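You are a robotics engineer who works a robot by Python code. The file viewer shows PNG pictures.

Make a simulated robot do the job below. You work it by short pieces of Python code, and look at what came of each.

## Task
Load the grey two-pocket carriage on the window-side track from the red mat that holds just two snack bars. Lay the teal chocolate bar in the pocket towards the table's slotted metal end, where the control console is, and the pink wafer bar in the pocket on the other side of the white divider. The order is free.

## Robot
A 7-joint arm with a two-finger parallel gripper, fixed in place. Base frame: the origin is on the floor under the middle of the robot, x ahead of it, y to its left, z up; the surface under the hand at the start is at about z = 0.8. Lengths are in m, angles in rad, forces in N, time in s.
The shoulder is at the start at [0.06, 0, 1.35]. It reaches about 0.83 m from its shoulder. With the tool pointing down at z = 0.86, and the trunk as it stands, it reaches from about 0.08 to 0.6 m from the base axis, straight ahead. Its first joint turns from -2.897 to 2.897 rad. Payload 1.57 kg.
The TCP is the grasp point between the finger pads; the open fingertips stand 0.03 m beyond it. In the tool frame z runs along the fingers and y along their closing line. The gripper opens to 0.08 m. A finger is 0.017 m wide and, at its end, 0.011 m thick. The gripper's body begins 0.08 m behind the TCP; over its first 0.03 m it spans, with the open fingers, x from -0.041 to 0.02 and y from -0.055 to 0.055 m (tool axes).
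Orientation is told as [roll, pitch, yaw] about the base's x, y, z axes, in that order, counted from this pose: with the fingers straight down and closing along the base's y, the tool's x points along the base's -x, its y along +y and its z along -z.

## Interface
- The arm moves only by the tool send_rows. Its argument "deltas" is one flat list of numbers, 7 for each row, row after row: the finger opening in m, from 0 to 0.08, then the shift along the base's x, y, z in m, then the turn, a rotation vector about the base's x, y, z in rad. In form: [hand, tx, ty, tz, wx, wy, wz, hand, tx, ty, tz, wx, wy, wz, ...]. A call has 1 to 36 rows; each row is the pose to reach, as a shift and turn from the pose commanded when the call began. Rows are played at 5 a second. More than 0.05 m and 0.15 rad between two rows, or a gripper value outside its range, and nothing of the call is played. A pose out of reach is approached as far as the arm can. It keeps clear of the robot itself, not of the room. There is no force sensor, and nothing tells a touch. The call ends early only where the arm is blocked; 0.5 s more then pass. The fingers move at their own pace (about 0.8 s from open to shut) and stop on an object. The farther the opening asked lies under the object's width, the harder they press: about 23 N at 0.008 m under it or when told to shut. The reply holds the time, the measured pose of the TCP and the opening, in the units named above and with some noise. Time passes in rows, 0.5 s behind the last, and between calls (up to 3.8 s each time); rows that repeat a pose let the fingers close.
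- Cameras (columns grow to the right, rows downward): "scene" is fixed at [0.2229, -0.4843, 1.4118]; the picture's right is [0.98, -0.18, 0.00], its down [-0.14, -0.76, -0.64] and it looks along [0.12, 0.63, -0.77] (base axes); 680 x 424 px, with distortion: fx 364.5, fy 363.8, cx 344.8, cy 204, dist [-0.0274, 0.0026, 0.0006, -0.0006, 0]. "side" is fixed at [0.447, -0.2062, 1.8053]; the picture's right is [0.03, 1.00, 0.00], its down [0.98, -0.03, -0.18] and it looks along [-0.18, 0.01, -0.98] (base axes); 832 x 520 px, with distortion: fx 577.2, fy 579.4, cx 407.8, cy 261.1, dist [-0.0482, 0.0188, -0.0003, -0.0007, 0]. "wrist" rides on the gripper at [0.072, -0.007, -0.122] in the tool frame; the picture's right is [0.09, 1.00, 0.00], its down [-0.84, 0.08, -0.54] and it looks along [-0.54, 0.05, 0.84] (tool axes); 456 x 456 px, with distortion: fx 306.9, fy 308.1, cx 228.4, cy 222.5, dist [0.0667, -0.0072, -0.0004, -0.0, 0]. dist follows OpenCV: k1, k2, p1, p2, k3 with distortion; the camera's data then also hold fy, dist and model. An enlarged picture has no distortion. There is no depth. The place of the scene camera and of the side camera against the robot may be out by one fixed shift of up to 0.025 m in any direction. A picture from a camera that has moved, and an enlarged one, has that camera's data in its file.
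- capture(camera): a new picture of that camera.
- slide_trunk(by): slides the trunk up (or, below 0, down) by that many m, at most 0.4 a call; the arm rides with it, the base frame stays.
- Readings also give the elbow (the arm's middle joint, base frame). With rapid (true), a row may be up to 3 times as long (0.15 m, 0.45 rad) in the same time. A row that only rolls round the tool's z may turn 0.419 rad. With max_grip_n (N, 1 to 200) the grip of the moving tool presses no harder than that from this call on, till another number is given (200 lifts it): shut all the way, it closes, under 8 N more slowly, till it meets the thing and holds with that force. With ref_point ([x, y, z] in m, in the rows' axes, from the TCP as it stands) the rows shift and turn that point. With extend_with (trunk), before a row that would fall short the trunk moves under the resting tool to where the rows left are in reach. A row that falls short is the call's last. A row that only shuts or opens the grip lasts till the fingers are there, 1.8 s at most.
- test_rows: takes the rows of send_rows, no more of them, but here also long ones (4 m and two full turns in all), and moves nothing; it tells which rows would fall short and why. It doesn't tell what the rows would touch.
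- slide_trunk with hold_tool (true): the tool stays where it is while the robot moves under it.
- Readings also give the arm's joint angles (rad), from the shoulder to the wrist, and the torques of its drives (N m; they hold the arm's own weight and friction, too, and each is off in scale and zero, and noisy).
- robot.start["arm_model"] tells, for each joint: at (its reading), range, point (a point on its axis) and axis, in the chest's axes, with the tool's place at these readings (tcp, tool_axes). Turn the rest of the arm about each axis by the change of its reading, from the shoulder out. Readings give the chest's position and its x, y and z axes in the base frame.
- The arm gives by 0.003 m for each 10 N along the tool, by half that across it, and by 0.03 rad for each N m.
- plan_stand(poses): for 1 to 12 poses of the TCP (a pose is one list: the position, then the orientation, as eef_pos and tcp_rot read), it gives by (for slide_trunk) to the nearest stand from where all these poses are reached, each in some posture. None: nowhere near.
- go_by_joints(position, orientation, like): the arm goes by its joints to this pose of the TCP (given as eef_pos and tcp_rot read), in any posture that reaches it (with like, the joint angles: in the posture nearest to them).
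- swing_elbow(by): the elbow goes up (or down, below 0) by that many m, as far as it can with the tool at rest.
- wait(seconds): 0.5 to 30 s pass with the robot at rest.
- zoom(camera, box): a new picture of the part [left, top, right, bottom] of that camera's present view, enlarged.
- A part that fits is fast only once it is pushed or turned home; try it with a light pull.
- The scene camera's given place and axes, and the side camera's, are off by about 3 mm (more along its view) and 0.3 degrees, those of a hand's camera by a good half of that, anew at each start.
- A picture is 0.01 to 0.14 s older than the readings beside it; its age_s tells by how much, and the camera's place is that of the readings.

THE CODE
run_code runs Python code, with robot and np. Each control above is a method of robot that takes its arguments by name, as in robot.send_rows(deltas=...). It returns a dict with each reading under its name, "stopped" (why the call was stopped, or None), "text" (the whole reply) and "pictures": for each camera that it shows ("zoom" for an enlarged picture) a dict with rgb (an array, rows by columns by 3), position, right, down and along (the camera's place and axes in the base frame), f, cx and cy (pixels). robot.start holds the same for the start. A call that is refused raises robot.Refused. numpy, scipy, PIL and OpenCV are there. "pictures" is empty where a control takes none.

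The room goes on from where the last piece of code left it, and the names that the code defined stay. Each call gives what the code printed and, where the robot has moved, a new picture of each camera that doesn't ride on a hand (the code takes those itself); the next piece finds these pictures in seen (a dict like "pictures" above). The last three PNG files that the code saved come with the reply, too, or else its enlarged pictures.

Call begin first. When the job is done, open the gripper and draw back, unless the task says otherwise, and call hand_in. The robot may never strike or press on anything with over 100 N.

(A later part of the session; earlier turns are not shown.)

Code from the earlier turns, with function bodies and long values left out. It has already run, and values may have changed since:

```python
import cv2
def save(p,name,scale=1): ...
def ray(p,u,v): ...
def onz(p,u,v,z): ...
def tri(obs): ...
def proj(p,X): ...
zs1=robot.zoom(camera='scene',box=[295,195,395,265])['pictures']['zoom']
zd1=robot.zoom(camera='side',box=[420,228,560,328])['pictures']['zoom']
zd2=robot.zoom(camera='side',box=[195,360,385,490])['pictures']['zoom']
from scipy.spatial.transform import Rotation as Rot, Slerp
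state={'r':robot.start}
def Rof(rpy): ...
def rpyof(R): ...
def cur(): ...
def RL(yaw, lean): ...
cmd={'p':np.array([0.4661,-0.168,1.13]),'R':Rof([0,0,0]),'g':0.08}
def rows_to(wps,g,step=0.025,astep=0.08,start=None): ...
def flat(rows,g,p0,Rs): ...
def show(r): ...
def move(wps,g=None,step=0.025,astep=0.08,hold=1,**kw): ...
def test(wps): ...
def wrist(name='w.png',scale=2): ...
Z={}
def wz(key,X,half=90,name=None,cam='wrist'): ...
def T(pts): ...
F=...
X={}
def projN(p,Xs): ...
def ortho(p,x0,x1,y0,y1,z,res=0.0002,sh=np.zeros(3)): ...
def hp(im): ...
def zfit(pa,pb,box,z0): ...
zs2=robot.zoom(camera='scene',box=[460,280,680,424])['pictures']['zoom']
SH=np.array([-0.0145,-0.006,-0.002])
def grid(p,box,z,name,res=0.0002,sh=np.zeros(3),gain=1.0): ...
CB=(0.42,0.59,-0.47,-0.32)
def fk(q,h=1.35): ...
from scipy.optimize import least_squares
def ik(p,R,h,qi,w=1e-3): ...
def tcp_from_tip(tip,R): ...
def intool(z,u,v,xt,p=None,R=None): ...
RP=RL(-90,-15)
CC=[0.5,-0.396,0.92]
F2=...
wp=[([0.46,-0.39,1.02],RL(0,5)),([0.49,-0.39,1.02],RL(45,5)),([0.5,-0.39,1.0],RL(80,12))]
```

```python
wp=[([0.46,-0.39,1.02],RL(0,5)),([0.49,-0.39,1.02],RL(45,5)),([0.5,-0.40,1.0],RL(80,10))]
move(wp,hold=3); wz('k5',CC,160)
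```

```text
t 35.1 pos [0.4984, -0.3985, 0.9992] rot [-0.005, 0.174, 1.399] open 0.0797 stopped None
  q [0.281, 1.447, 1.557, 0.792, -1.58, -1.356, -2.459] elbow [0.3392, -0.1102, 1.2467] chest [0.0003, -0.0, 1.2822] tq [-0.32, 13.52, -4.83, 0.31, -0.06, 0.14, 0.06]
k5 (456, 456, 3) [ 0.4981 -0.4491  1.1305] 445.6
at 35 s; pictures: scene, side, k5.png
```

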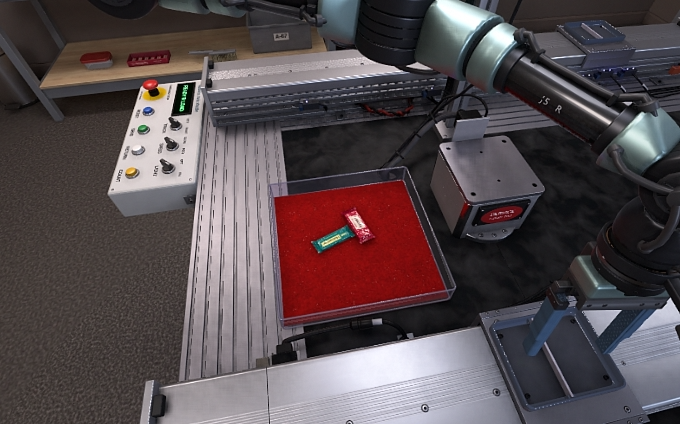

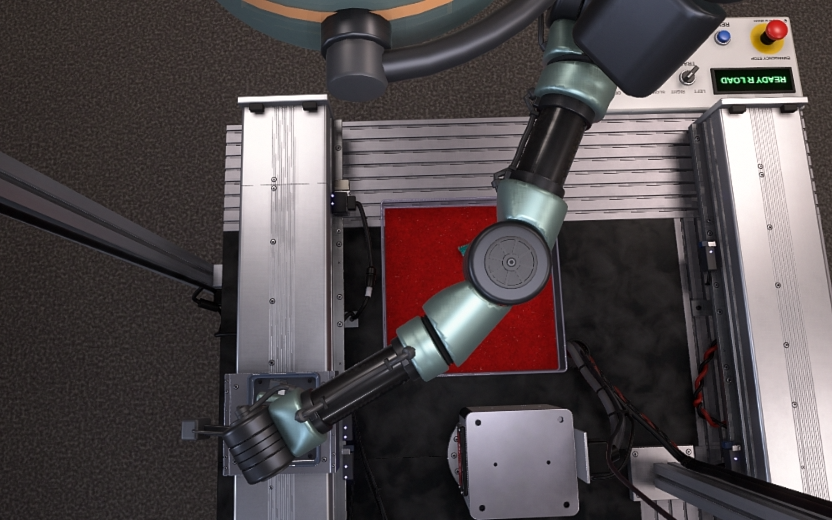

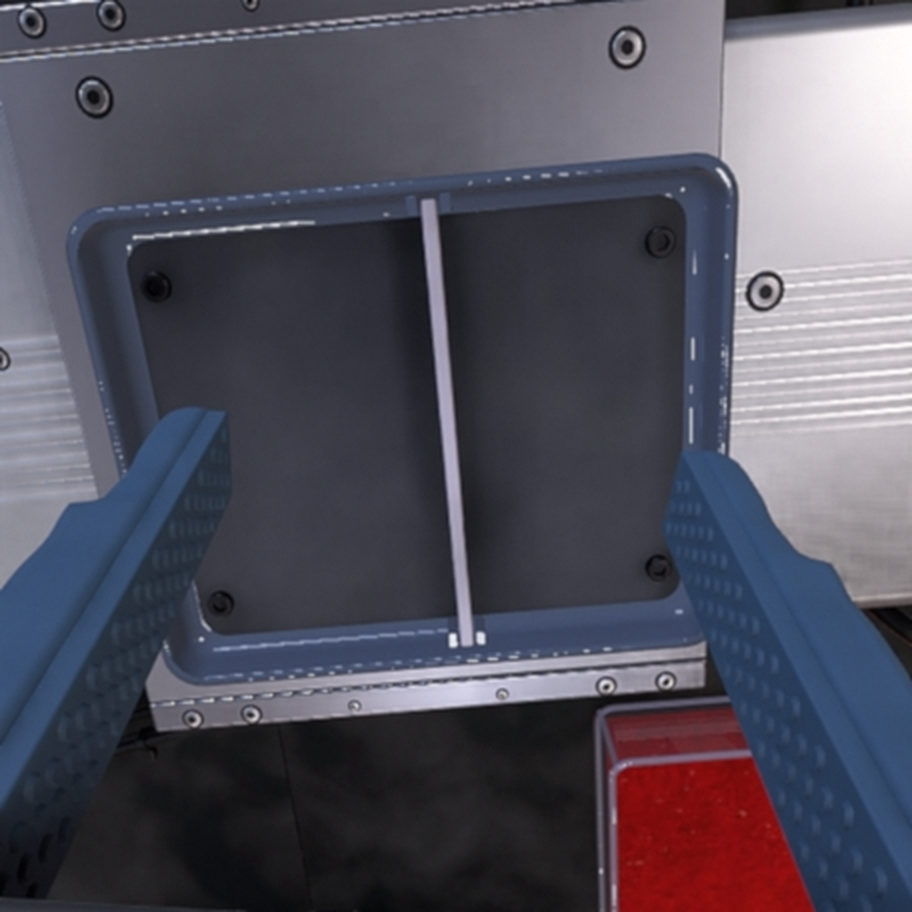

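```python
F2['b1'].update(k4=(605,312),k5=(658,568))
F2['b2'].update(k4=(547,641),k5=(221,604))
F2['b3'].update(k5=(659,242))
F2['b4'].update(k4=(292,624),k5=(156,287))
F2['d1'].update(k4=(627,506),k5=(466,645))
F2['d2'].update(k4=(227,477),k5=(428,199))
F2['p1'].update(k4=(169,618),k5=(94,97))
F2['p3']=dict(k1=(243,559),k3=(277,669),k4=(119,285),k5=(627,47))
F2['t1']=dict(k1=(115,346),k2=(134,352),k4=(349,141),k5=(765,291))
F2['e1']=dict(k3=(195,109),k5=(665,681))
F2['e2']=dict(k3=(896,179),k4=(650,673),k5=(193,719))
F2['e3']=dict(k3=(811,171),k4=(660,636),k5=(252,714))
F2['e4']=dict(k3=(442,135),k4=(710,457),k5=(503,694))
OBS=[]
for k,v in {**F,**F2}.items():
    for c,(u,w) in v.items(): OBS.append((k,c,(u-.5)/2,(w-.5)/2))
Z['zs1']=zs1;Z['zd1']=zd1;Z['zs2']=zs2;Z['zd2']=zd2
for k,(s,d) in {'pl2':((360,131),(478,299)),'pl3':((410,118),(485,358)),'pl4':((466,196),(382,392)),'pl1':((408,208),(375,332)),'tc1':((181,351),(249,100)),'tc3':((353,179),(427,289))}.items():
    OBS+= [(k,'zs1',*s),(k,'zd1',*d)]
for k,(s,d) in {'b1':((133,159),(497,81)),'b3':((212,332),(300,87)),'b2':((342,118),(497,378)),'b4':((440,282),(295,384)),
  'd1':((222,109),(525,213)),'d2':((340,331),(259,221)),'p1':((504,375),(199,402)),'e2':((326,52),(589,415)),'e1':((94,95),(587,70)),'t1':((122,320),(347,11)),'e3':((298,57),(589,371)),'e4':((175,80),(588,187))}.items():
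    OBS+= [(k,'zs2',*s),(k,'zd2',*d)]
def camtype(c): return 'scene' if c.startswith('zs') else 'side' if c.startswith('zd') else 'wrist'
# mount error is expressed in the axes of the un-zoomed camera; for wrist zooms the axes are those of the camera itself
def corrected(p,t,dv,w):
    A=np.array([p['right'],p['down'],p['along']]).T
    q=dict(p); q['position']=np.array(p['position'])+(A@dv if t=='wrist' else dv)
    A2=A@Rot.from_rotvec(w).as_matrix(); q['right'],q['down'],q['along']=A2.T
    return q
print(Z['k1']['along'],Z['k2']['along'],zs1['along'],zs2['along'])
def BA(OBS,pose_sig=(0.0003,0.001),verbose=True):
    names=sorted({o[0] for o in OBS}); cams=sorted({o[1] for o in OBS if camtype(o[1])=='wrist'})
    X0=[tri([(Z[c],u,v) for k,c,u,v in OBS if k==n and camtype(c)=='wrist'])[0] for n in names]
    def unpack(x):
        return x[:3],{'scene':x[3:9],'side':x[9:15],'wrist':x[15:21]},x[21:21+6*len(cams)].reshape(-1,6),x[21+6*len(cams):].reshape(-1,3)
    def getc(x):
        sh,m,pe,P=unpack(x); C={}
        for c in {o[1] for o in OBS}:
            t=camtype(c)
            if t=='wrist': e=pe[cams.index(c)]; C[c]=corrected(Z[c],t,m[t][:3]+e[:3],m[t][3:]+e[3:])
            else: C[c]=corrected(Z[c],t,m[t][:3]+sh,m[t][3:])
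        return C
    def f(x):
        sh,m,pe,P=unpack(x); C=getc(x); res=[]
        for k,c,u,v in OBS:
            a,b=projN64(C[c],P[names.index(k)]); s=0.6 if camtype(c)=='wrist' else 1.2
            res+=[(a-u)/s,(b-v)/s]
        res+=list(sh/0.015)
        for t,(a,b) in {'scene':(0.003,0.004),'side':(0.003,0.004),'wrist':(0.0015,0.0025)}.items(): res+=list(m[t][:3]/a)+list(m[t][3:]/b)
        res+=list((pe[:,:3]/pose_sig[0]).ravel())+list((pe[:,3:]/pose_sig[1]).ravel())
        return np.array(res)
    s=least_squares(f,np.r_[SH,np.zeros(18+6*len(cams)),np.ravel(X0)],x_scale=0.001,loss='soft_l1',f_scale=2)
    sh,m,pe,P=unpack(s.x); sd=np.sqrt(np.diag(np.linalg.inv(s.jac.T@s.jac))); sP=unpack(sd)[3]
    if verbose:
        print('rms',np.sqrt(np.mean(s.fun[:2*len(OBS)]**2)),'shift',sh); print(m); print(pe)
        for n,p,e in zip(names,P,sP): print(n,p,e)
    return dict(zip(names,P)),m,sh,getc(s.x)
def projN64(p,X):
    d=X-p['position']; z=d@p['along']
    return d@p['right']/z*p['f']+p['cx'], d@p['down']/z*p.get('fy',p['f'])+p['cy']
XB,MB,SHB,CB_=BA(OBS)
```

```text
[ 0.0505 -0.7399 -0.6708] [ 0.046  -0.7399 -0.6711] [ 0.1156  0.6287 -0.769 ] [ 0.1156  0.6287 -0.769 ]
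rms 0.62404535150983 shift [-0.0089 -0.0105  0.0075]
{'scene': array([ 0.0001, -0.0014, -0.0024, -0.0021, -0.0034,  0.0017]), 'side': array([-0.0005,  0.001 ,  0.0028,  0.0027,  0.0037,  0.0003]), 'wrist': array([ 0.0013,  0.0002,  0.0029, -0.0014,  0.0005, -0.0001])}
[[-0.0001  0.0003 -0.     -0.0005 -0.0006 -0.0008]
 [ 0.      0.0002  0.0002 -0.0008 -0.0001 -0.0001]
 [ 0.     -0.0005 -0.0001  0.0011  0.0002  0.0012]
 [-0.0007 -0.0003  0.0001  0.0006 -0.0015 -0.0007]
 [ 0.0002  0.0002  0.0005 -0.0008  0.0008  0.0003]
 [ 0.0002 -0.0001  0.      0.      0.0005  0.0001]
 [ 0.0004 -0.0001 -0.0001  0.0003  0.001  -0.    ]
 [-0.0002  0.0003 -0.0006 -0.0003 -0.0004  0.    ]]
b1 [ 0.4519 -0.362   0.9238] [0.0003 0.0003 0.0017]
b2 [ 0.5618 -0.3618  0.9238] [0.0003 0.0004 0.0018]
b3 [ 0.452  -0.4377  0.9245] [0.0003 0.0004 0.0018]
b4 [ 0.5616 -0.4376  0.9242] [0.0003 0.0004 0.0018]
d1 [ 0.5009 -0.3498  0.9333] [0.0002 0.0004 0.0017]
d2 [ 0.5009 -0.4497  0.9338] [0.0003 0.0004 0.0017]
e1 [ 0.4491 -0.3275  0.9197] [0.0003 0.0004 0.0018]
e2 [ 0.5765 -0.3275  0.9201] [0.0004 0.0004 0.0018]
e3 [ 0.5606 -0.3275  0.9199] [0.0004 0.0004 0.0018]
e4 [ 0.4929 -0.3276  0.9201] [0.0003 0.0004 0.0018]
p1 [ 0.5676 -0.475   0.9196] [0.0004 0.0005 0.0018]
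p2 [ 0.5678 -0.3415  0.9189] [0.0005 0.0006 0.0023]
p3 [ 0.458  -0.4749  0.9197] [0.0003 0.0005 0.0018]
pc1 [ 0.3137 -0.1117  0.8161] [0.0006 0.0004 0.002 ]
pc2 [ 0.2891 -0.0276  0.8162] [0.0006 0.0005 0.0019]
pc3 [ 0.3207 -0.0186  0.8171] [0.0006 0.0005 0.0019]
pc4 [ 0.3464 -0.102   0.8173] [0.0007 0.0004 0.0021]
pl1 [ 0.3116 -0.0785  0.8189] [0.0005 0.0004 0.0019]
pl2 [ 0.3016 -0.0438  0.8189] [0.0005 0.0004 0.0019]
pl3 [ 0.3213 -0.0425  0.8196] [0.0006 0.0004 0.0019]
pl4 [ 0.332  -0.0772  0.8187] [0.0005 0.0004 0.0019]
speck1 [ 0.3732 -0.1297  0.8079] [0.0009 0.0004 0.0022]
speck2 [ 0.2971 -0.1533  0.811 ] [0.0005 0.0004 0.002 ]
speck3 [ 0.253  -0.1155  0.8063] [0.0005 0.0004 0.002 ]
speck4 [ 0.3709 -0.0308  0.8095] [0.0012 0.0005 0.0025]
speck5 [ 0.3537 -0.0163  0.8083] [0.0011 0.0005 0.0024]
t1 [ 0.4232 -0.4238  0.9068] [0.0003 0.0004 0.0018]
tc1 [ 0.2298 -0.1167  0.8134] [0.0005 0.0004 0.0018]
tc3 [ 0.2969 -0.0588  0.8131] [0.0005 0.0004 0.0019]
tc4 [ 0.3071 -0.088   0.8139] [0.0006 0.0004 0.002 ]
tealD [ 0.291  -0.0827  0.8151] [0.0005 0.0004 0.0019]
tealg [ 0.2374 -0.0902  0.8137] [0.0005 0.0004 0.0019]
at 35 s; pictures: none, as the robot has not moved
```

```python
p,R=cur()
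def tipshots(tag):
    out={}
    c=robot.capture(camera='wrist')['pictures']['wrist']
    g=state['r']['opening']
    for s in (-1,1):
        out[s]=wz(tag+str(s),p+R@np.array([0,s*g/2,0.025]),38)
    return out
tipshots('o80')
move([(cmd['p'],cmd['R'])],g=0.01,hold=5)
p,R=cur(); P10=(p,R,state['r']['opening'])
wz('o10',p+R@np.array([0,0,0.025]),38)
```

```text
o80-1 (456, 456, 3) [ 0.4981 -0.4491  1.1305] 1858.4
o801 (456, 456, 3) [ 0.4981 -0.4491  1.1305] 1856.4
t 37.1 pos [0.4983, -0.3985, 0.9992] rot [-0.005, 0.174, 1.397] open 0.0093 stopped None
  q [0.281, 1.447, 1.557, 0.792, -1.58, -1.356, -2.457] elbow [0.3392, -0.1102, 1.2467] chest [0.0003, -0.0, 1.2822] tq [-0.05, 13.9, -4.71, 0.19, -0.15, 0.13, 0.0]
o10 (456, 456, 3) [ 0.4981 -0.4491  1.1304] 1844.7
at 37 s; pictures: scene, side, o80-1.png, o801.png, o10.png
```

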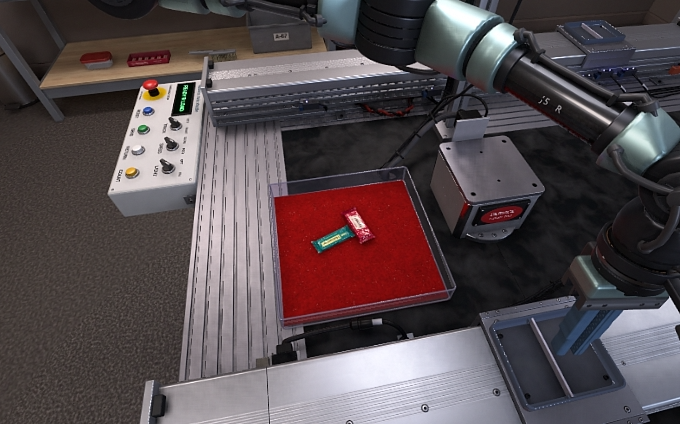

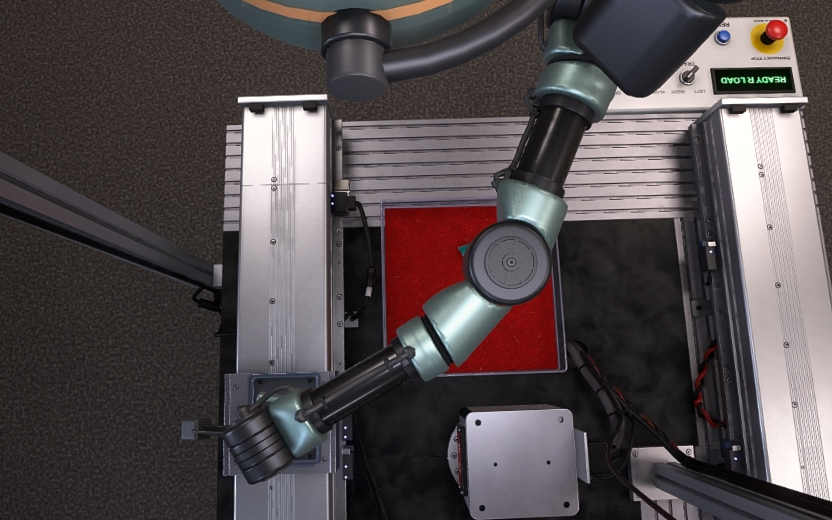

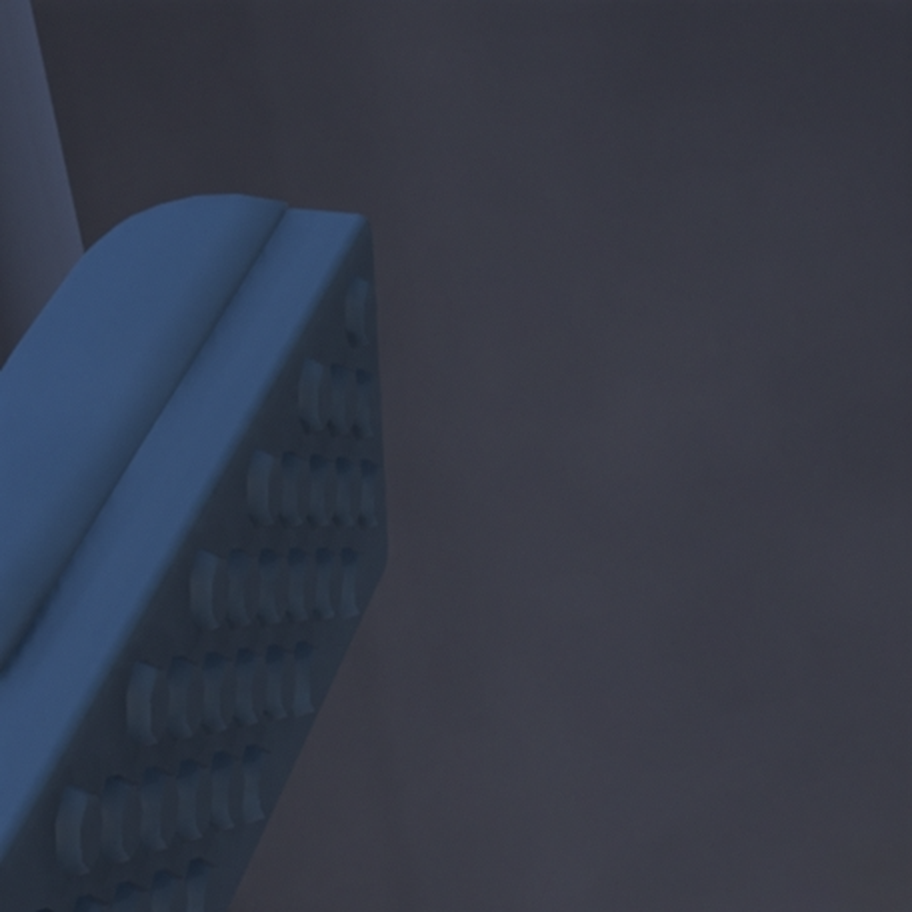

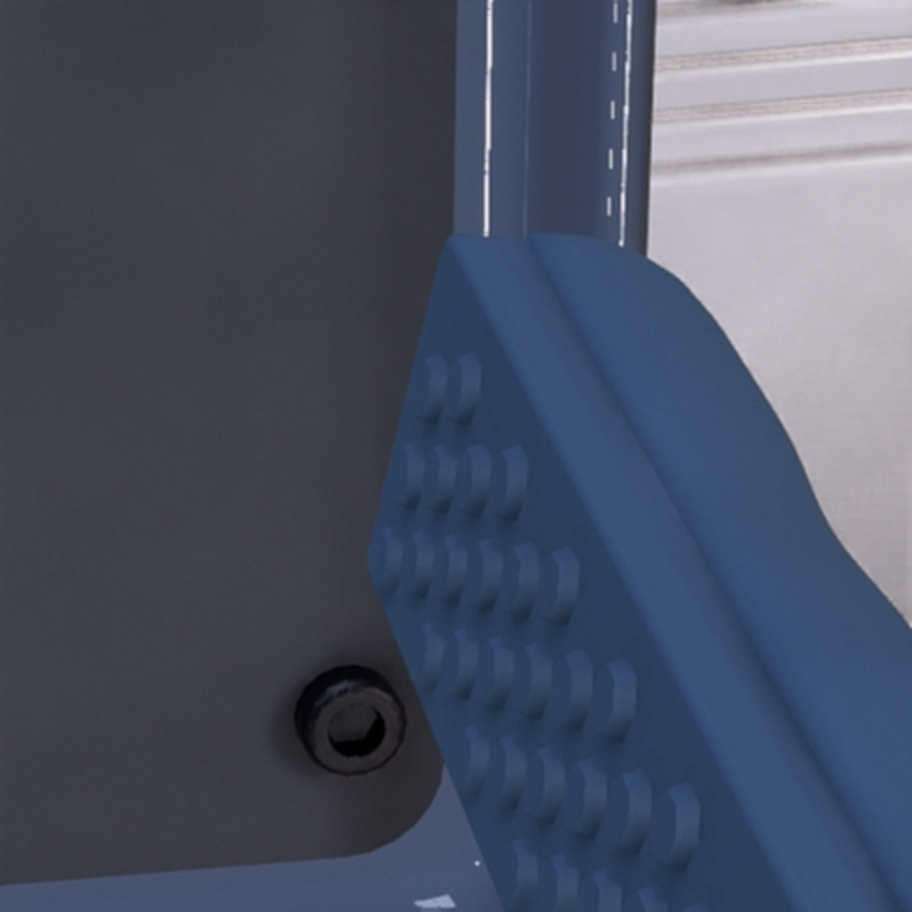

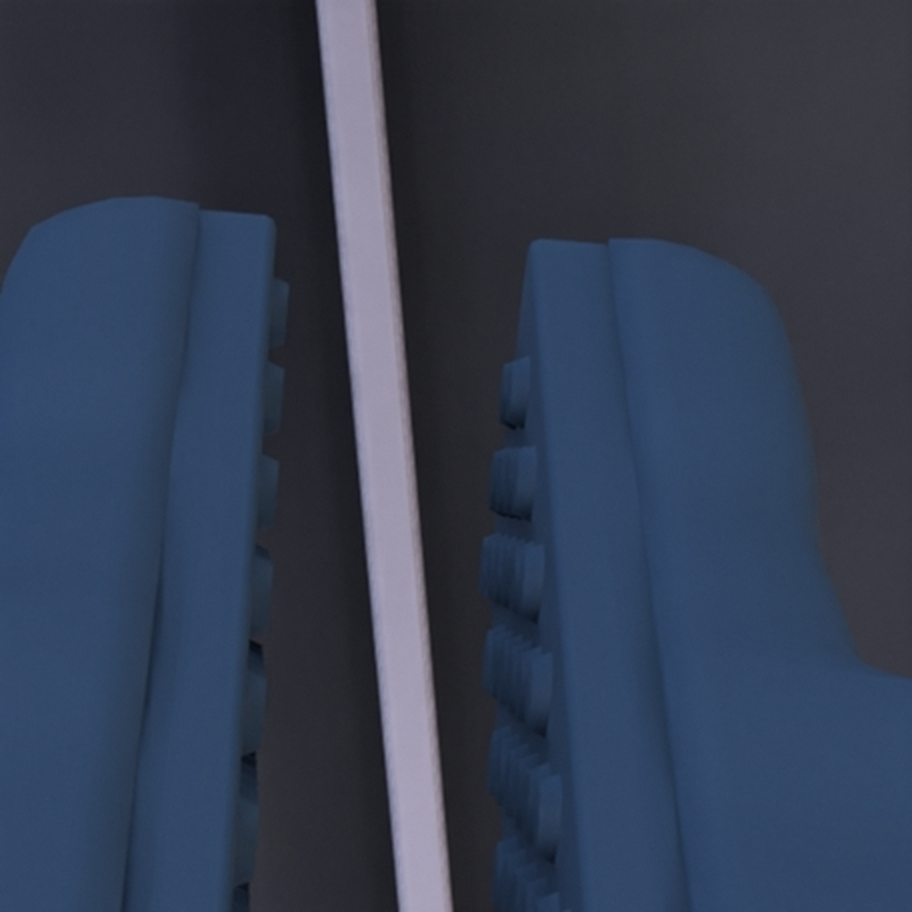

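```python
p,R,g=P10
def cw(z): return corrected(z,'wrist',MB['wrist'][:3],MB['wrist'][3:])
def toolray(z,u,v,dy,cor):
    z=cw(z) if cor else z
    o,d=ray(z,(u-.5)/2,(v-.5)/2); return R.T@(o-p)-np.array([0,dy,0]),R.T@d
def tri2(rs):
    A=np.zeros((3,3));b=np.zeros(3)
    for o,d in rs: M=np.eye(3)-np.outer(d,d); A+=M;b+=M@o
    return np.linalg.solve(A,b)
for cor in (0,1):
    print('cor',cor)
    print(' L seam',tri2([toolray(Z['o80-1'],288,207,-0.03985,cor),toolray(Z['o10'],198,208,-g/2,cor)]))
    print(' R seam',tri2([toolray(Z['o801'],527,237,0.03985,cor),toolray(Z['o10'],608,241,g/2,cor)]))
    print(' L corner',tri2([toolray(Z['o80-1'],370,215,-0.03985,cor),toolray(Z['o10'],275,216,-g/2,cor)]))
    print(' R corner',tri2([toolray(Z['o801'],449,236,0.03985,cor),toolray(Z['o10'],530,240,g/2,cor)]))
    print(' far',tri2([toolray(Z['o80-1'],389,565,-0.0403,cor),toolray(Z['o801'],367,562,0.0403,cor)]))
    print(' near',tri2([toolray(Z['o80-1'],370,215,-0.0403,cor),toolray(Z['o801'],449,236,0.0403,cor)]))
```

```text
cor 0
 L seam [ 0.0094 -0.0075  0.0281]
 R seam [0.0096 0.0009 0.028 ]
 L corner [ 0.0092 -0.0042  0.0286]
 R corner [ 0.0093 -0.0025  0.0281]
 far [-0.0065 -0.0033  0.0269]
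 near [ 0.0098 -0.0034  0.0267]
cor 1
 L seam [ 0.0075 -0.006   0.0304]
 R seam [0.0077 0.0024 0.0302]
 L corner [ 0.0073 -0.0027  0.0308]
 R corner [ 0.0074 -0.001   0.0303]
 far [-0.0084 -0.0018  0.0291]
 near [ 0.008  -0.0018  0.029 ]
at 37 s; pictures: none, as the robot has not moved
```

```python
for k in ('o10','o801','k5'):
    z=Z[k]; print(k,R.T@(z['position']-p),R.T@z['right'],R.T@z['down'],R.T@z['along'],z['cx'],z['cy'],z['f'])
pf=np.array([0.3302,-0.1991,0.9995]);Rf=Rof([-0.002,-0.006,-1.574]); z=Z['fw']
print('fw',Rf.T@(z['position']-pf),Rf.T@z['right'],Rf.T@z['down'],Rf.T@z['along'],z['cx'],z['cy'],z['f'])
print(state['r']['text'])
print(R); print(fk(state['r']['joint angles'],1.2822)[:2])
wrist()
```

```text
o10 [ 0.0718 -0.0092 -0.1205] [ 0.0905  0.9959 -0.0002] [-0.8361  0.0758 -0.5434] [-0.5411  0.0495  0.8395] 200.4 439.6 1844.7
o801 [ 0.0719 -0.0092 -0.1206] [ 0.0909  0.9959 -0.0002] [-0.836   0.0761 -0.5433] [-0.541   0.0496  0.8396] -243.8 404.8 1856.4
k5 [ 0.0719 -0.0092 -0.1206] [ 0.0909  0.9959 -0.0002] [-0.836   0.0761 -0.5433] [-0.541   0.0496  0.8396] 228.5 294.5 445.6
fw [ 0.0703 -0.0052 -0.1216] [ 0.0928  0.9956 -0.0001] [-0.8379  0.078  -0.5402] [-0.538   0.0503  0.8414] 239.0 339.0 1004.0
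time: 37.1
eef_pos: [0.4983, -0.3985, 0.9992]
tcp_rot: [-0.005, 0.174, 1.397]
opening: 0.0093
joint angles: [0.281, 1.447, 1.557, 0.792, -1.58, -1.356, -2.457]
joint torques: [-0.05, 13.9, -4.71, 0.19, -0.15, 0.13, 0.0]
elbow: [0.3392, -0.1102, 1.2467]
joints allow a turn about the tool's z of: [5.411, -0.524]
trunk travel left (down, up): [-0.655, 0.335]
chest position: [0.0003, -0.0, 1.2822]
chest axes: [[1.0, 0.0, 0.0], [0.0, 1.0, 0.0], [0.0, 0.0, 1.0]]
[[-0.1703 -0.9851 -0.025 ]
 [-0.9701  0.1721 -0.1714]
 [ 0.1731 -0.0049 -0.9849]]
(array([ 0.5   , -0.3999,  0.9978]), array([[-0.171 , -0.9849, -0.0266],
       [-0.97  ,  0.173 , -0.1709],
       [ 0.1729, -0.0035, -0.9849]]))
W 2 [ 0.4981 -0.4491  1.1304]
at 37 s; pictures: w.png
```

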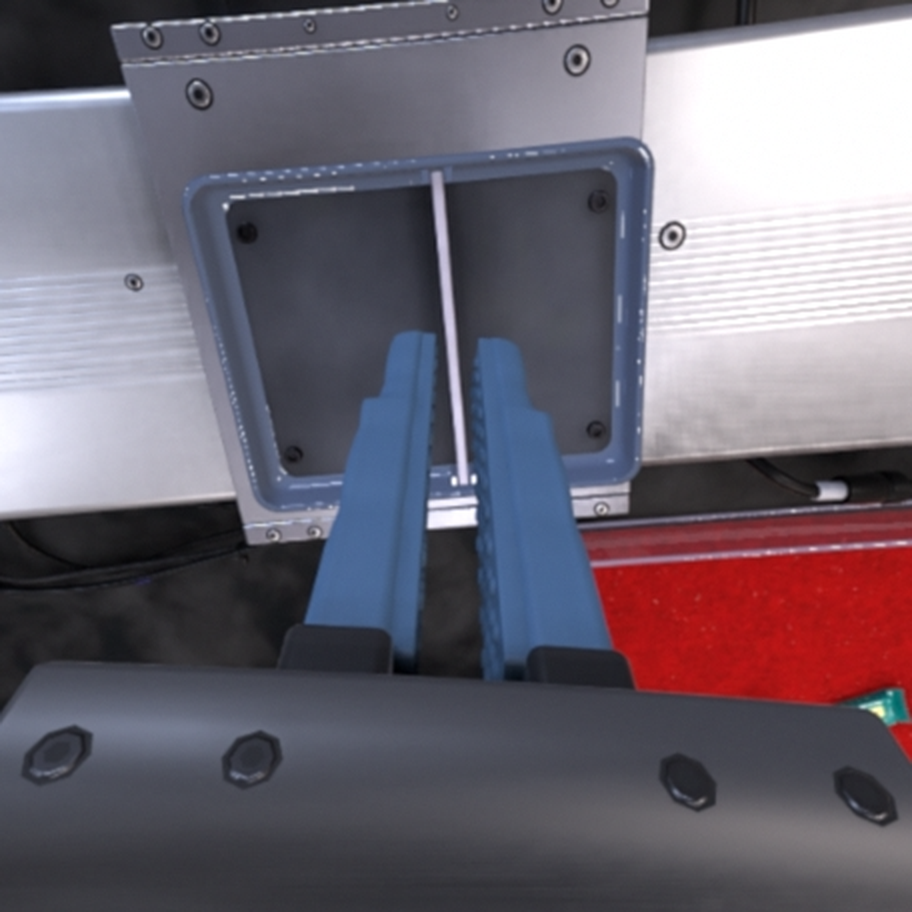

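```python
p,R,g=P10
zc=cw(Z['o10']); A=np.array([zc['right'],zc['down'],zc['along']]).T
TIPC=A.T@(p+R@np.array([-0.0003,-0.0018,0.030])-zc['position']); RC=A.T@R
def tippose(c=None):
    if c is None: c=robot.capture(camera='wrist')['pictures']['wrist']
    c=cw(c); A=np.array([c['right'],c['down'],c['along']]).T
    U,_,V=np.linalg.svd(A@RC)
    return c['position']+A@TIPC, U@V
for k,cm,Rk in (('k2',[0.53,-0.39,1.04],RP),('k3',[0.5,-0.36,0.99],RL(-90,-8)),('k4',[0.43,-0.39,0.99],RL(0,0)),('k5',[0.5,-0.4,1.0],RL(80,10)),('a',[0.27,-0.08,1.0],RL(0,0)),('b',[0.27,-0.18,0.99],RL(0,0))):
    t,Rt=tippose(Z[k]); print(k,t-0.03*Rt[:,2]-np.array(cm),Rot.from_matrix(Rt@Rk.T).as_rotvec())
CB=(0.425,0.59,-0.47,-0.33)
grid(CB_['k5'],CB,0.922,'g1.png',gain=1.5)
grid(CB_['k2'],CB,0.922,'g2.png',gain=1.5)
grid(CB_['k4'],CB,0.922,'g3.png',gain=1.5)
```

```text
k2 [0.0005 0.0022 0.0008] [ 0.0003  0.0029 -0.002 ]
k3 [-0.      0.0013  0.0005] [-0.0044  0.0046  0.0001]
k4 [0.0019 0.0008 0.0002] [-0.0029 -0.0012  0.0048]
k5 [ 0.0001  0.0015 -0.0008] [-0.0004 -0.0049  0.002 ]
a [-0.0013  0.0014 -0.0003] [0.0004 0.001  0.0011]
b [ 0.     -0.0002 -0.0004] [0.0025 0.0023 0.0021]
at 37 s; pictures: g1.png, g2.png, g3.png
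```

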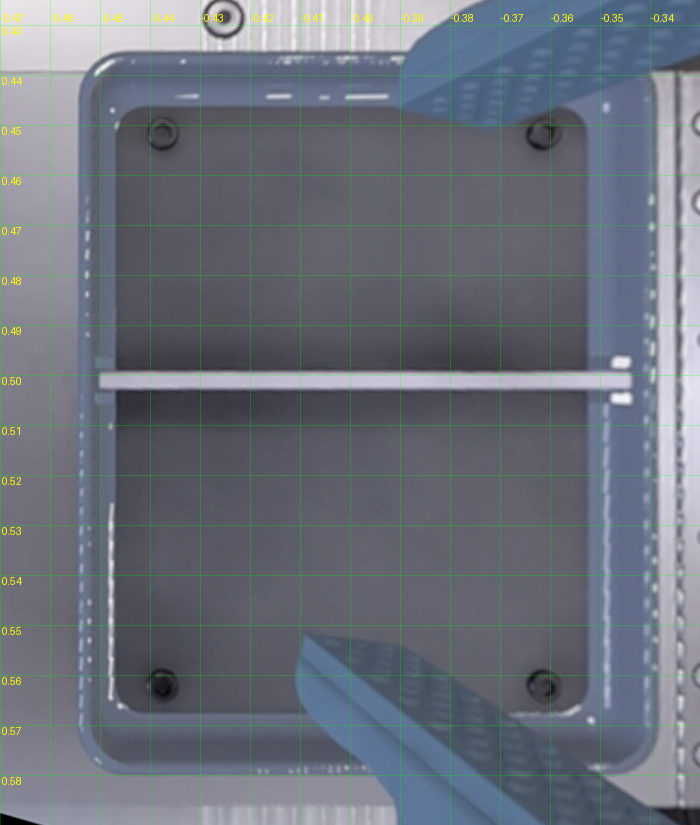

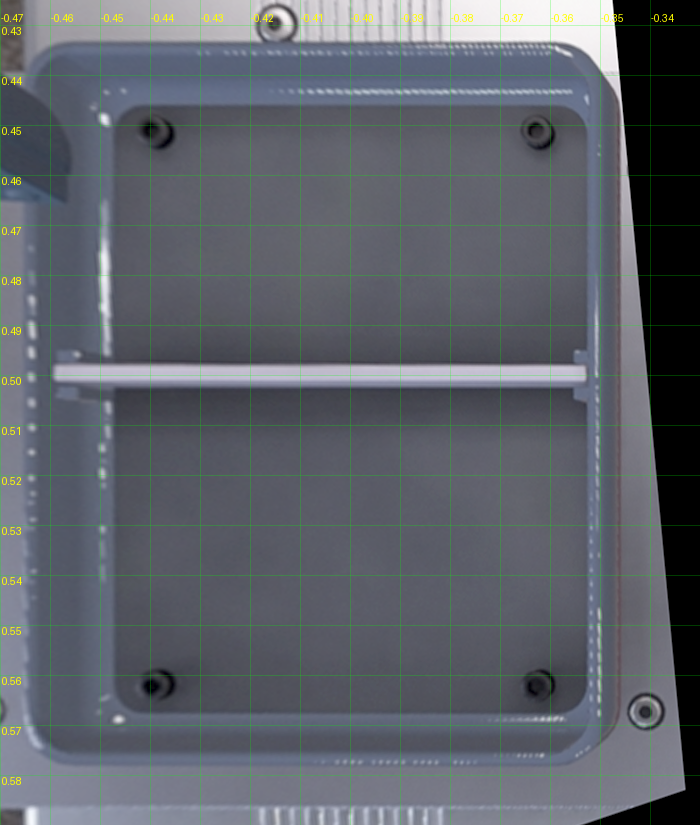

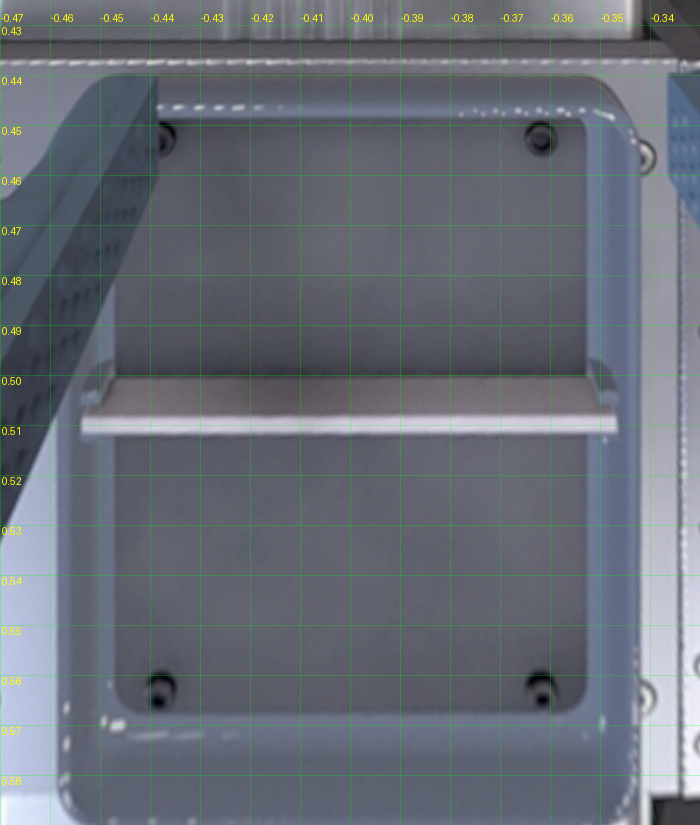

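```python
RT=RL(20.4,0)
wp=[([0.47,-0.36,1.03],RL(50,5)),([0.36,-0.2,1.0],RT),([0.2634,-0.0878,0.93],RT)]
test(wp+[([0.2634,-0.0878,0.84],RT)])
move(wp,g=0.055,hold=3)
t,Rt=tippose(); print(t,np.degrees(rpyof(Rt)))
wz('d',[0.28,-0.08,0.815],120)
```

```text
every row is in reach
t 42.2 pos [0.263, -0.0872, 0.9287] rot [-0.002, -0.004, 0.358] open 0.0547 stopped None
  q [-0.815, 1.501, 2.1, 2.473, -1.096, -1.309, -2.1] elbow [0.2849, 0.1982, 1.2444] chest [-0.0007, 0.0002, 1.2813] tq [-0.04, 6.87, -4.84, 1.84, -0.18, -0.09, 0.02]
[ 0.2636 -0.0867  0.9013] [-0.1381 -0.0403 20.6896]
d (456, 456, 3) [ 0.1985 -0.1188  1.0518] 589.9
at 42 s; pictures: scene, side, d.png
```

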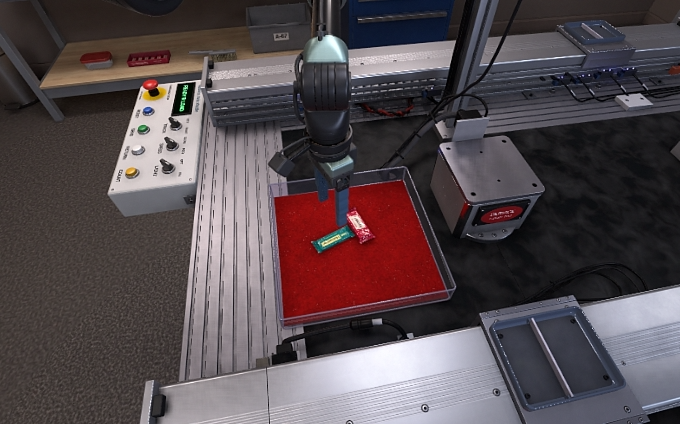

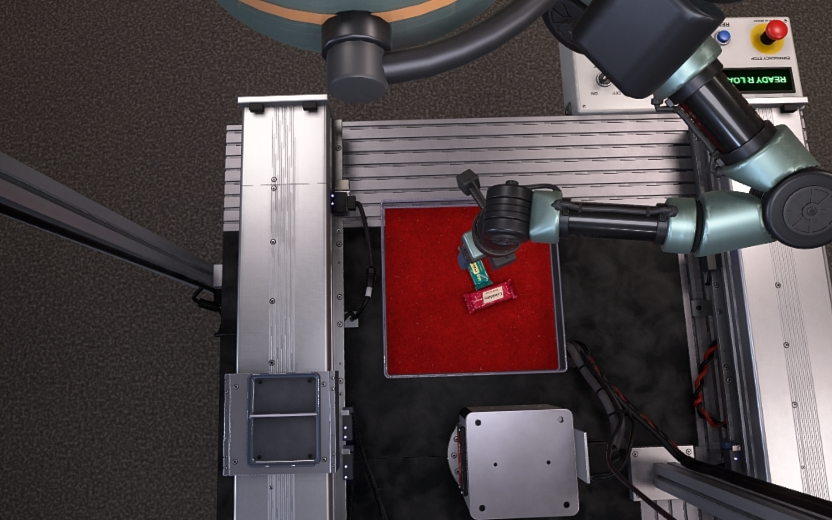

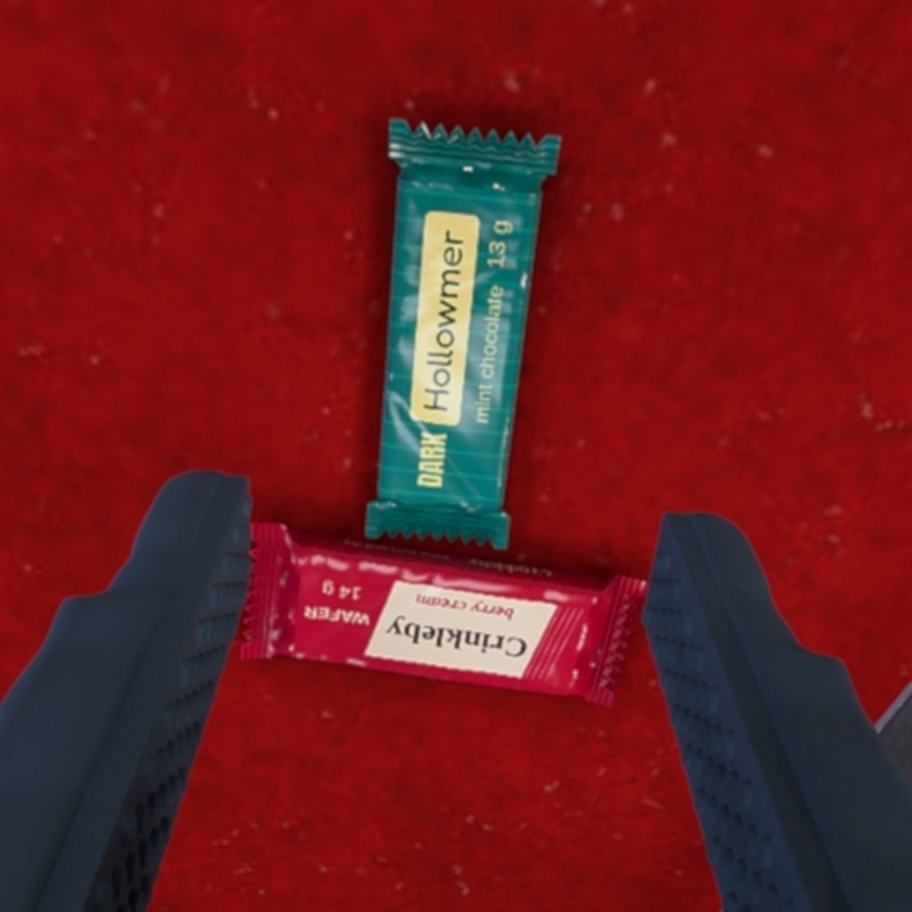

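```python
move([([0.2634,-0.0885,0.868],RT)],hold=3)
t,Rt=tippose(); print(t,np.degrees(rpyof(Rt)))
wz('e',[0.27,-0.085,0.815],130)
def zfit2(pa,pb,box,z0):
    best=[]
    for z in np.arange(z0-0.008,z0+0.008,0.0005):
        A=hp(ortho(pa,*box,z)); B=hp(ortho(pb,*box,z))
        m=cv2.matchTemplate(A,B[8:-8,8:-8],cv2.TM_CCOEFF_NORMED)
        i,j=np.unravel_index(m.argmax(),m.shape)
        best.append((round(float(np.hypot(i-8,j-8)+100*(m.max()<0.5)),2),round(float(z),4),round(float(m.max()),2)))
    return min(best)
for box in [(0.22,0.25,-0.07,-0.045),(0.235,0.26,-0.14,-0.118),(0.245,0.285,-0.095,-0.08),(0.305,0.322,-0.07,-0.045)]:
    print(box,[zfit2(cw(Z[a]),cw(Z[b]),box,0.812) for a,b in (('e','b'),('e','c'),('d','b'),('d','c'),('b','c'))])
BB=(0.21,0.36,-0.135,-0.005)
grid(cw(Z['e']),BB,0.812,'g1.png',gain=1.3)
grid(cw(Z['d']),BB,0.812,'g2.png',gain=1.3)
```

```text
t 43.5 pos [0.2629, -0.0889, 0.8666] rot [-0.002, -0.006, 0.358] open 0.0547 stopped None
  q [-0.782, 1.395, 2.265, 2.34, -0.925, -1.234, -2.096] elbow [0.284, 0.1914, 1.2084] chest [-0.0001, -0.0013, 1.2798] tq [-0.16, 6.83, -4.65, 2.74, -0.06, 0.02, 0.0]
[ 0.2632 -0.0881  0.8374] [-0.1113 -0.1673 20.7258]
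e (456, 456, 3) [ 0.1978 -0.1204  0.9877] 545.3
(0.22, 0.25, -0.07, -0.045) [(2.83, 0.8085, 0.54), (8.0, 0.806, 0.95), (5.0, 0.808, 0.5), (4.0, 0.809, 0.96), (104.12, 0.82, 0.19)]
(0.235, 0.26, -0.14, -0.118) [(1.41, 0.8065, 0.98), (8.0, 0.807, 0.96), (3.0, 0.8045, 0.98), (4.0, 0.809, 0.98), (7.0, 0.807, 0.98)]
(0.245, 0.285, -0.095, -0.08) [(3.16, 0.813, 0.95), (8.0, 0.814, 0.87), (3.0, 0.812, 0.9), (4.0, 0.8165, 0.92), (7.07, 0.8145, 0.9)]
(0.305, 0.322, -0.07, -0.045) [(4.12, 0.817, 0.96), (2.83, 0.813, 0.57), (3.61, 0.819, 0.98), (1.0, 0.815, 0.61), (2.0, 0.8055, 0.66)]
at 44 s; pictures: scene, side, e.png, g1.png, g2.png
```

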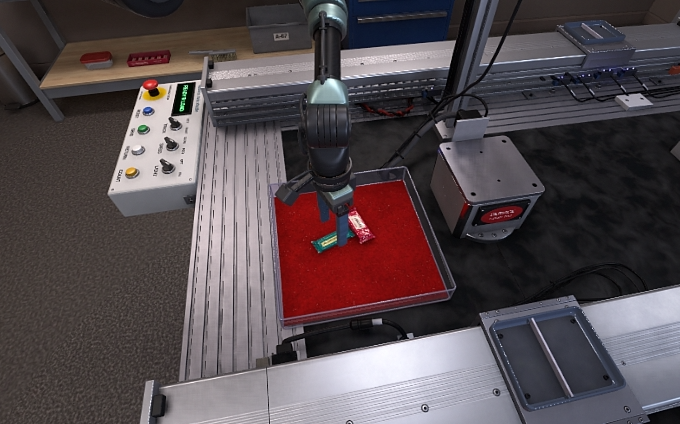

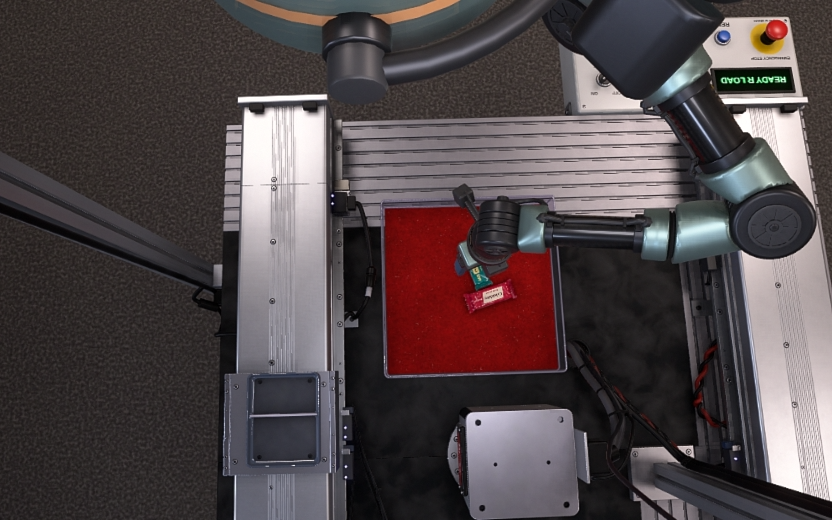

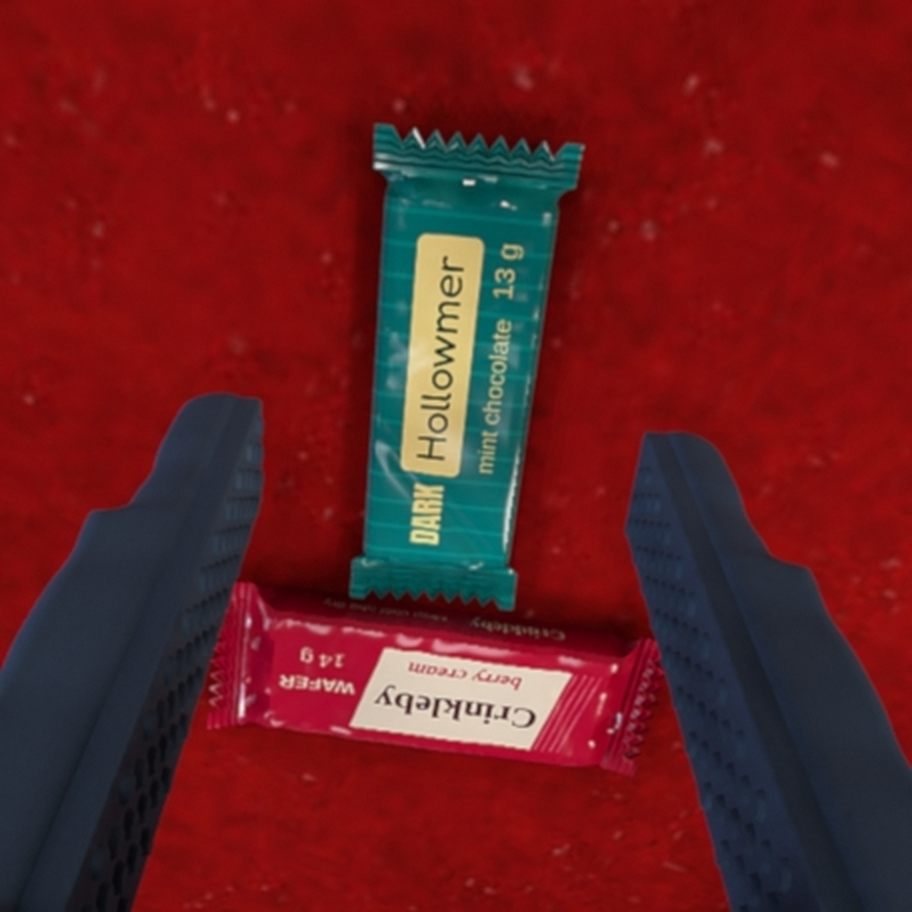

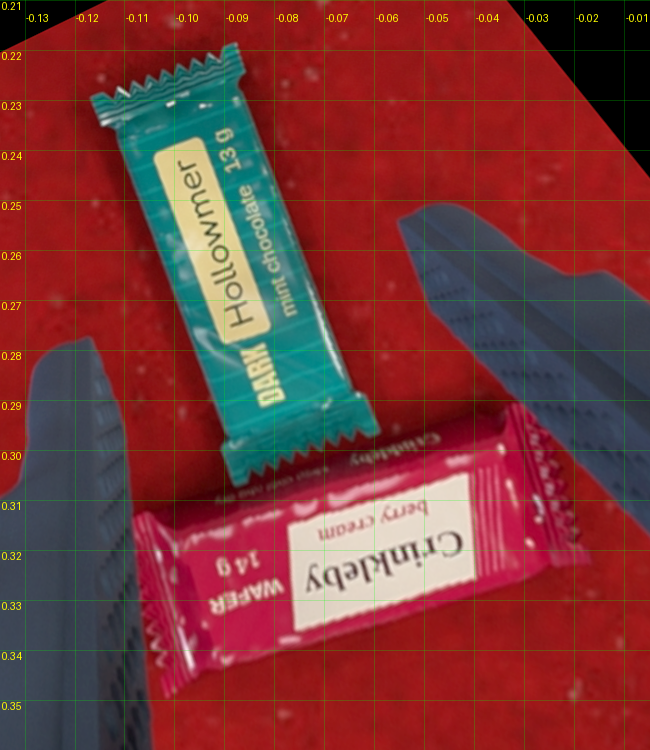

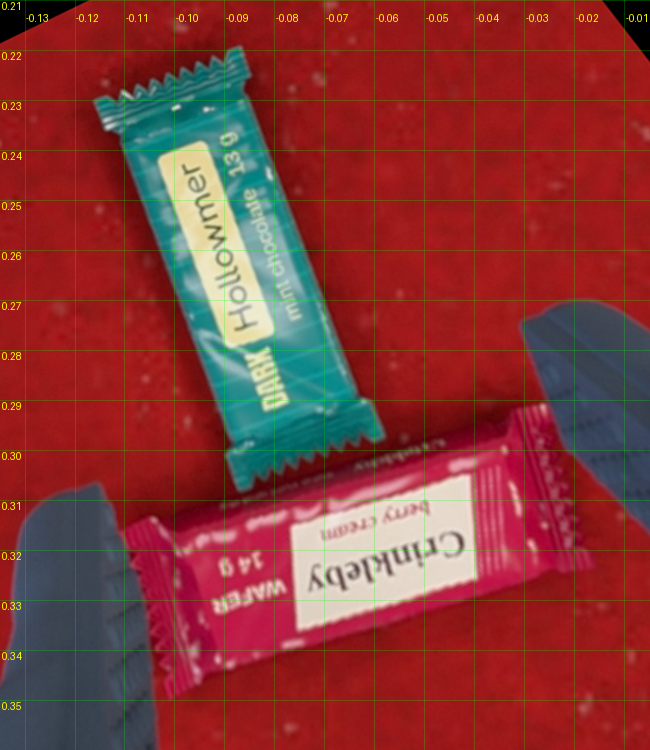

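```python
RT=RL(20.1,0)
move([([0.2632,-0.0885,0.85],RT)],g=0.042,hold=1,step=0.01)
move([([0.2632,-0.0885,0.8395],RT)],hold=3,step=0.004)
t,Rt=tippose(); print(t,np.degrees(rpyof(Rt)))
wz('f',[0.263,-0.088,0.812],130)
wz('fs',np.array([0.263,-0.088,0.815])-SHB,45,cam='scene')
```

```text
t 44.4 pos [0.2614, -0.0882, 0.8486] rot [-0.002, -0.006, 0.353] open 0.0416 stopped None
  q [-0.775, 1.36, 2.306, 2.295, -0.881, -1.213, -2.084] elbow [0.2817, 0.1863, 1.1978] chest [-0.0001, -0.0013, 1.2798] tq [-0.77, 6.1, -4.32, 3.0, 0.03, -0.03, -0.07]
t 45.7 pos [0.263, -0.0888, 0.8385] rot [-0.002, -0.006, 0.353] open 0.0416 stopped None
  q [-0.773, 1.339, 2.325, 2.267, -0.86, -1.201, -2.079] elbow [0.2814, 0.1845, 1.1897] chest [-0.0001, -0.0013, 1.2798] tq [-0.28, 6.58, -4.32, 3.08, -0.11, -0.03, -0.04]
[ 0.2648 -0.087   0.8101] [-0.0914 -0.2562 20.2214]
f (456, 456, 3) [ 0.1989 -0.1189  0.9603] 545.1
fs (423, 680, 3) [ 0.2229 -0.4843  1.4118] 2751.0
at 46 s; pictures: scene, side, f.png, fs.png
```

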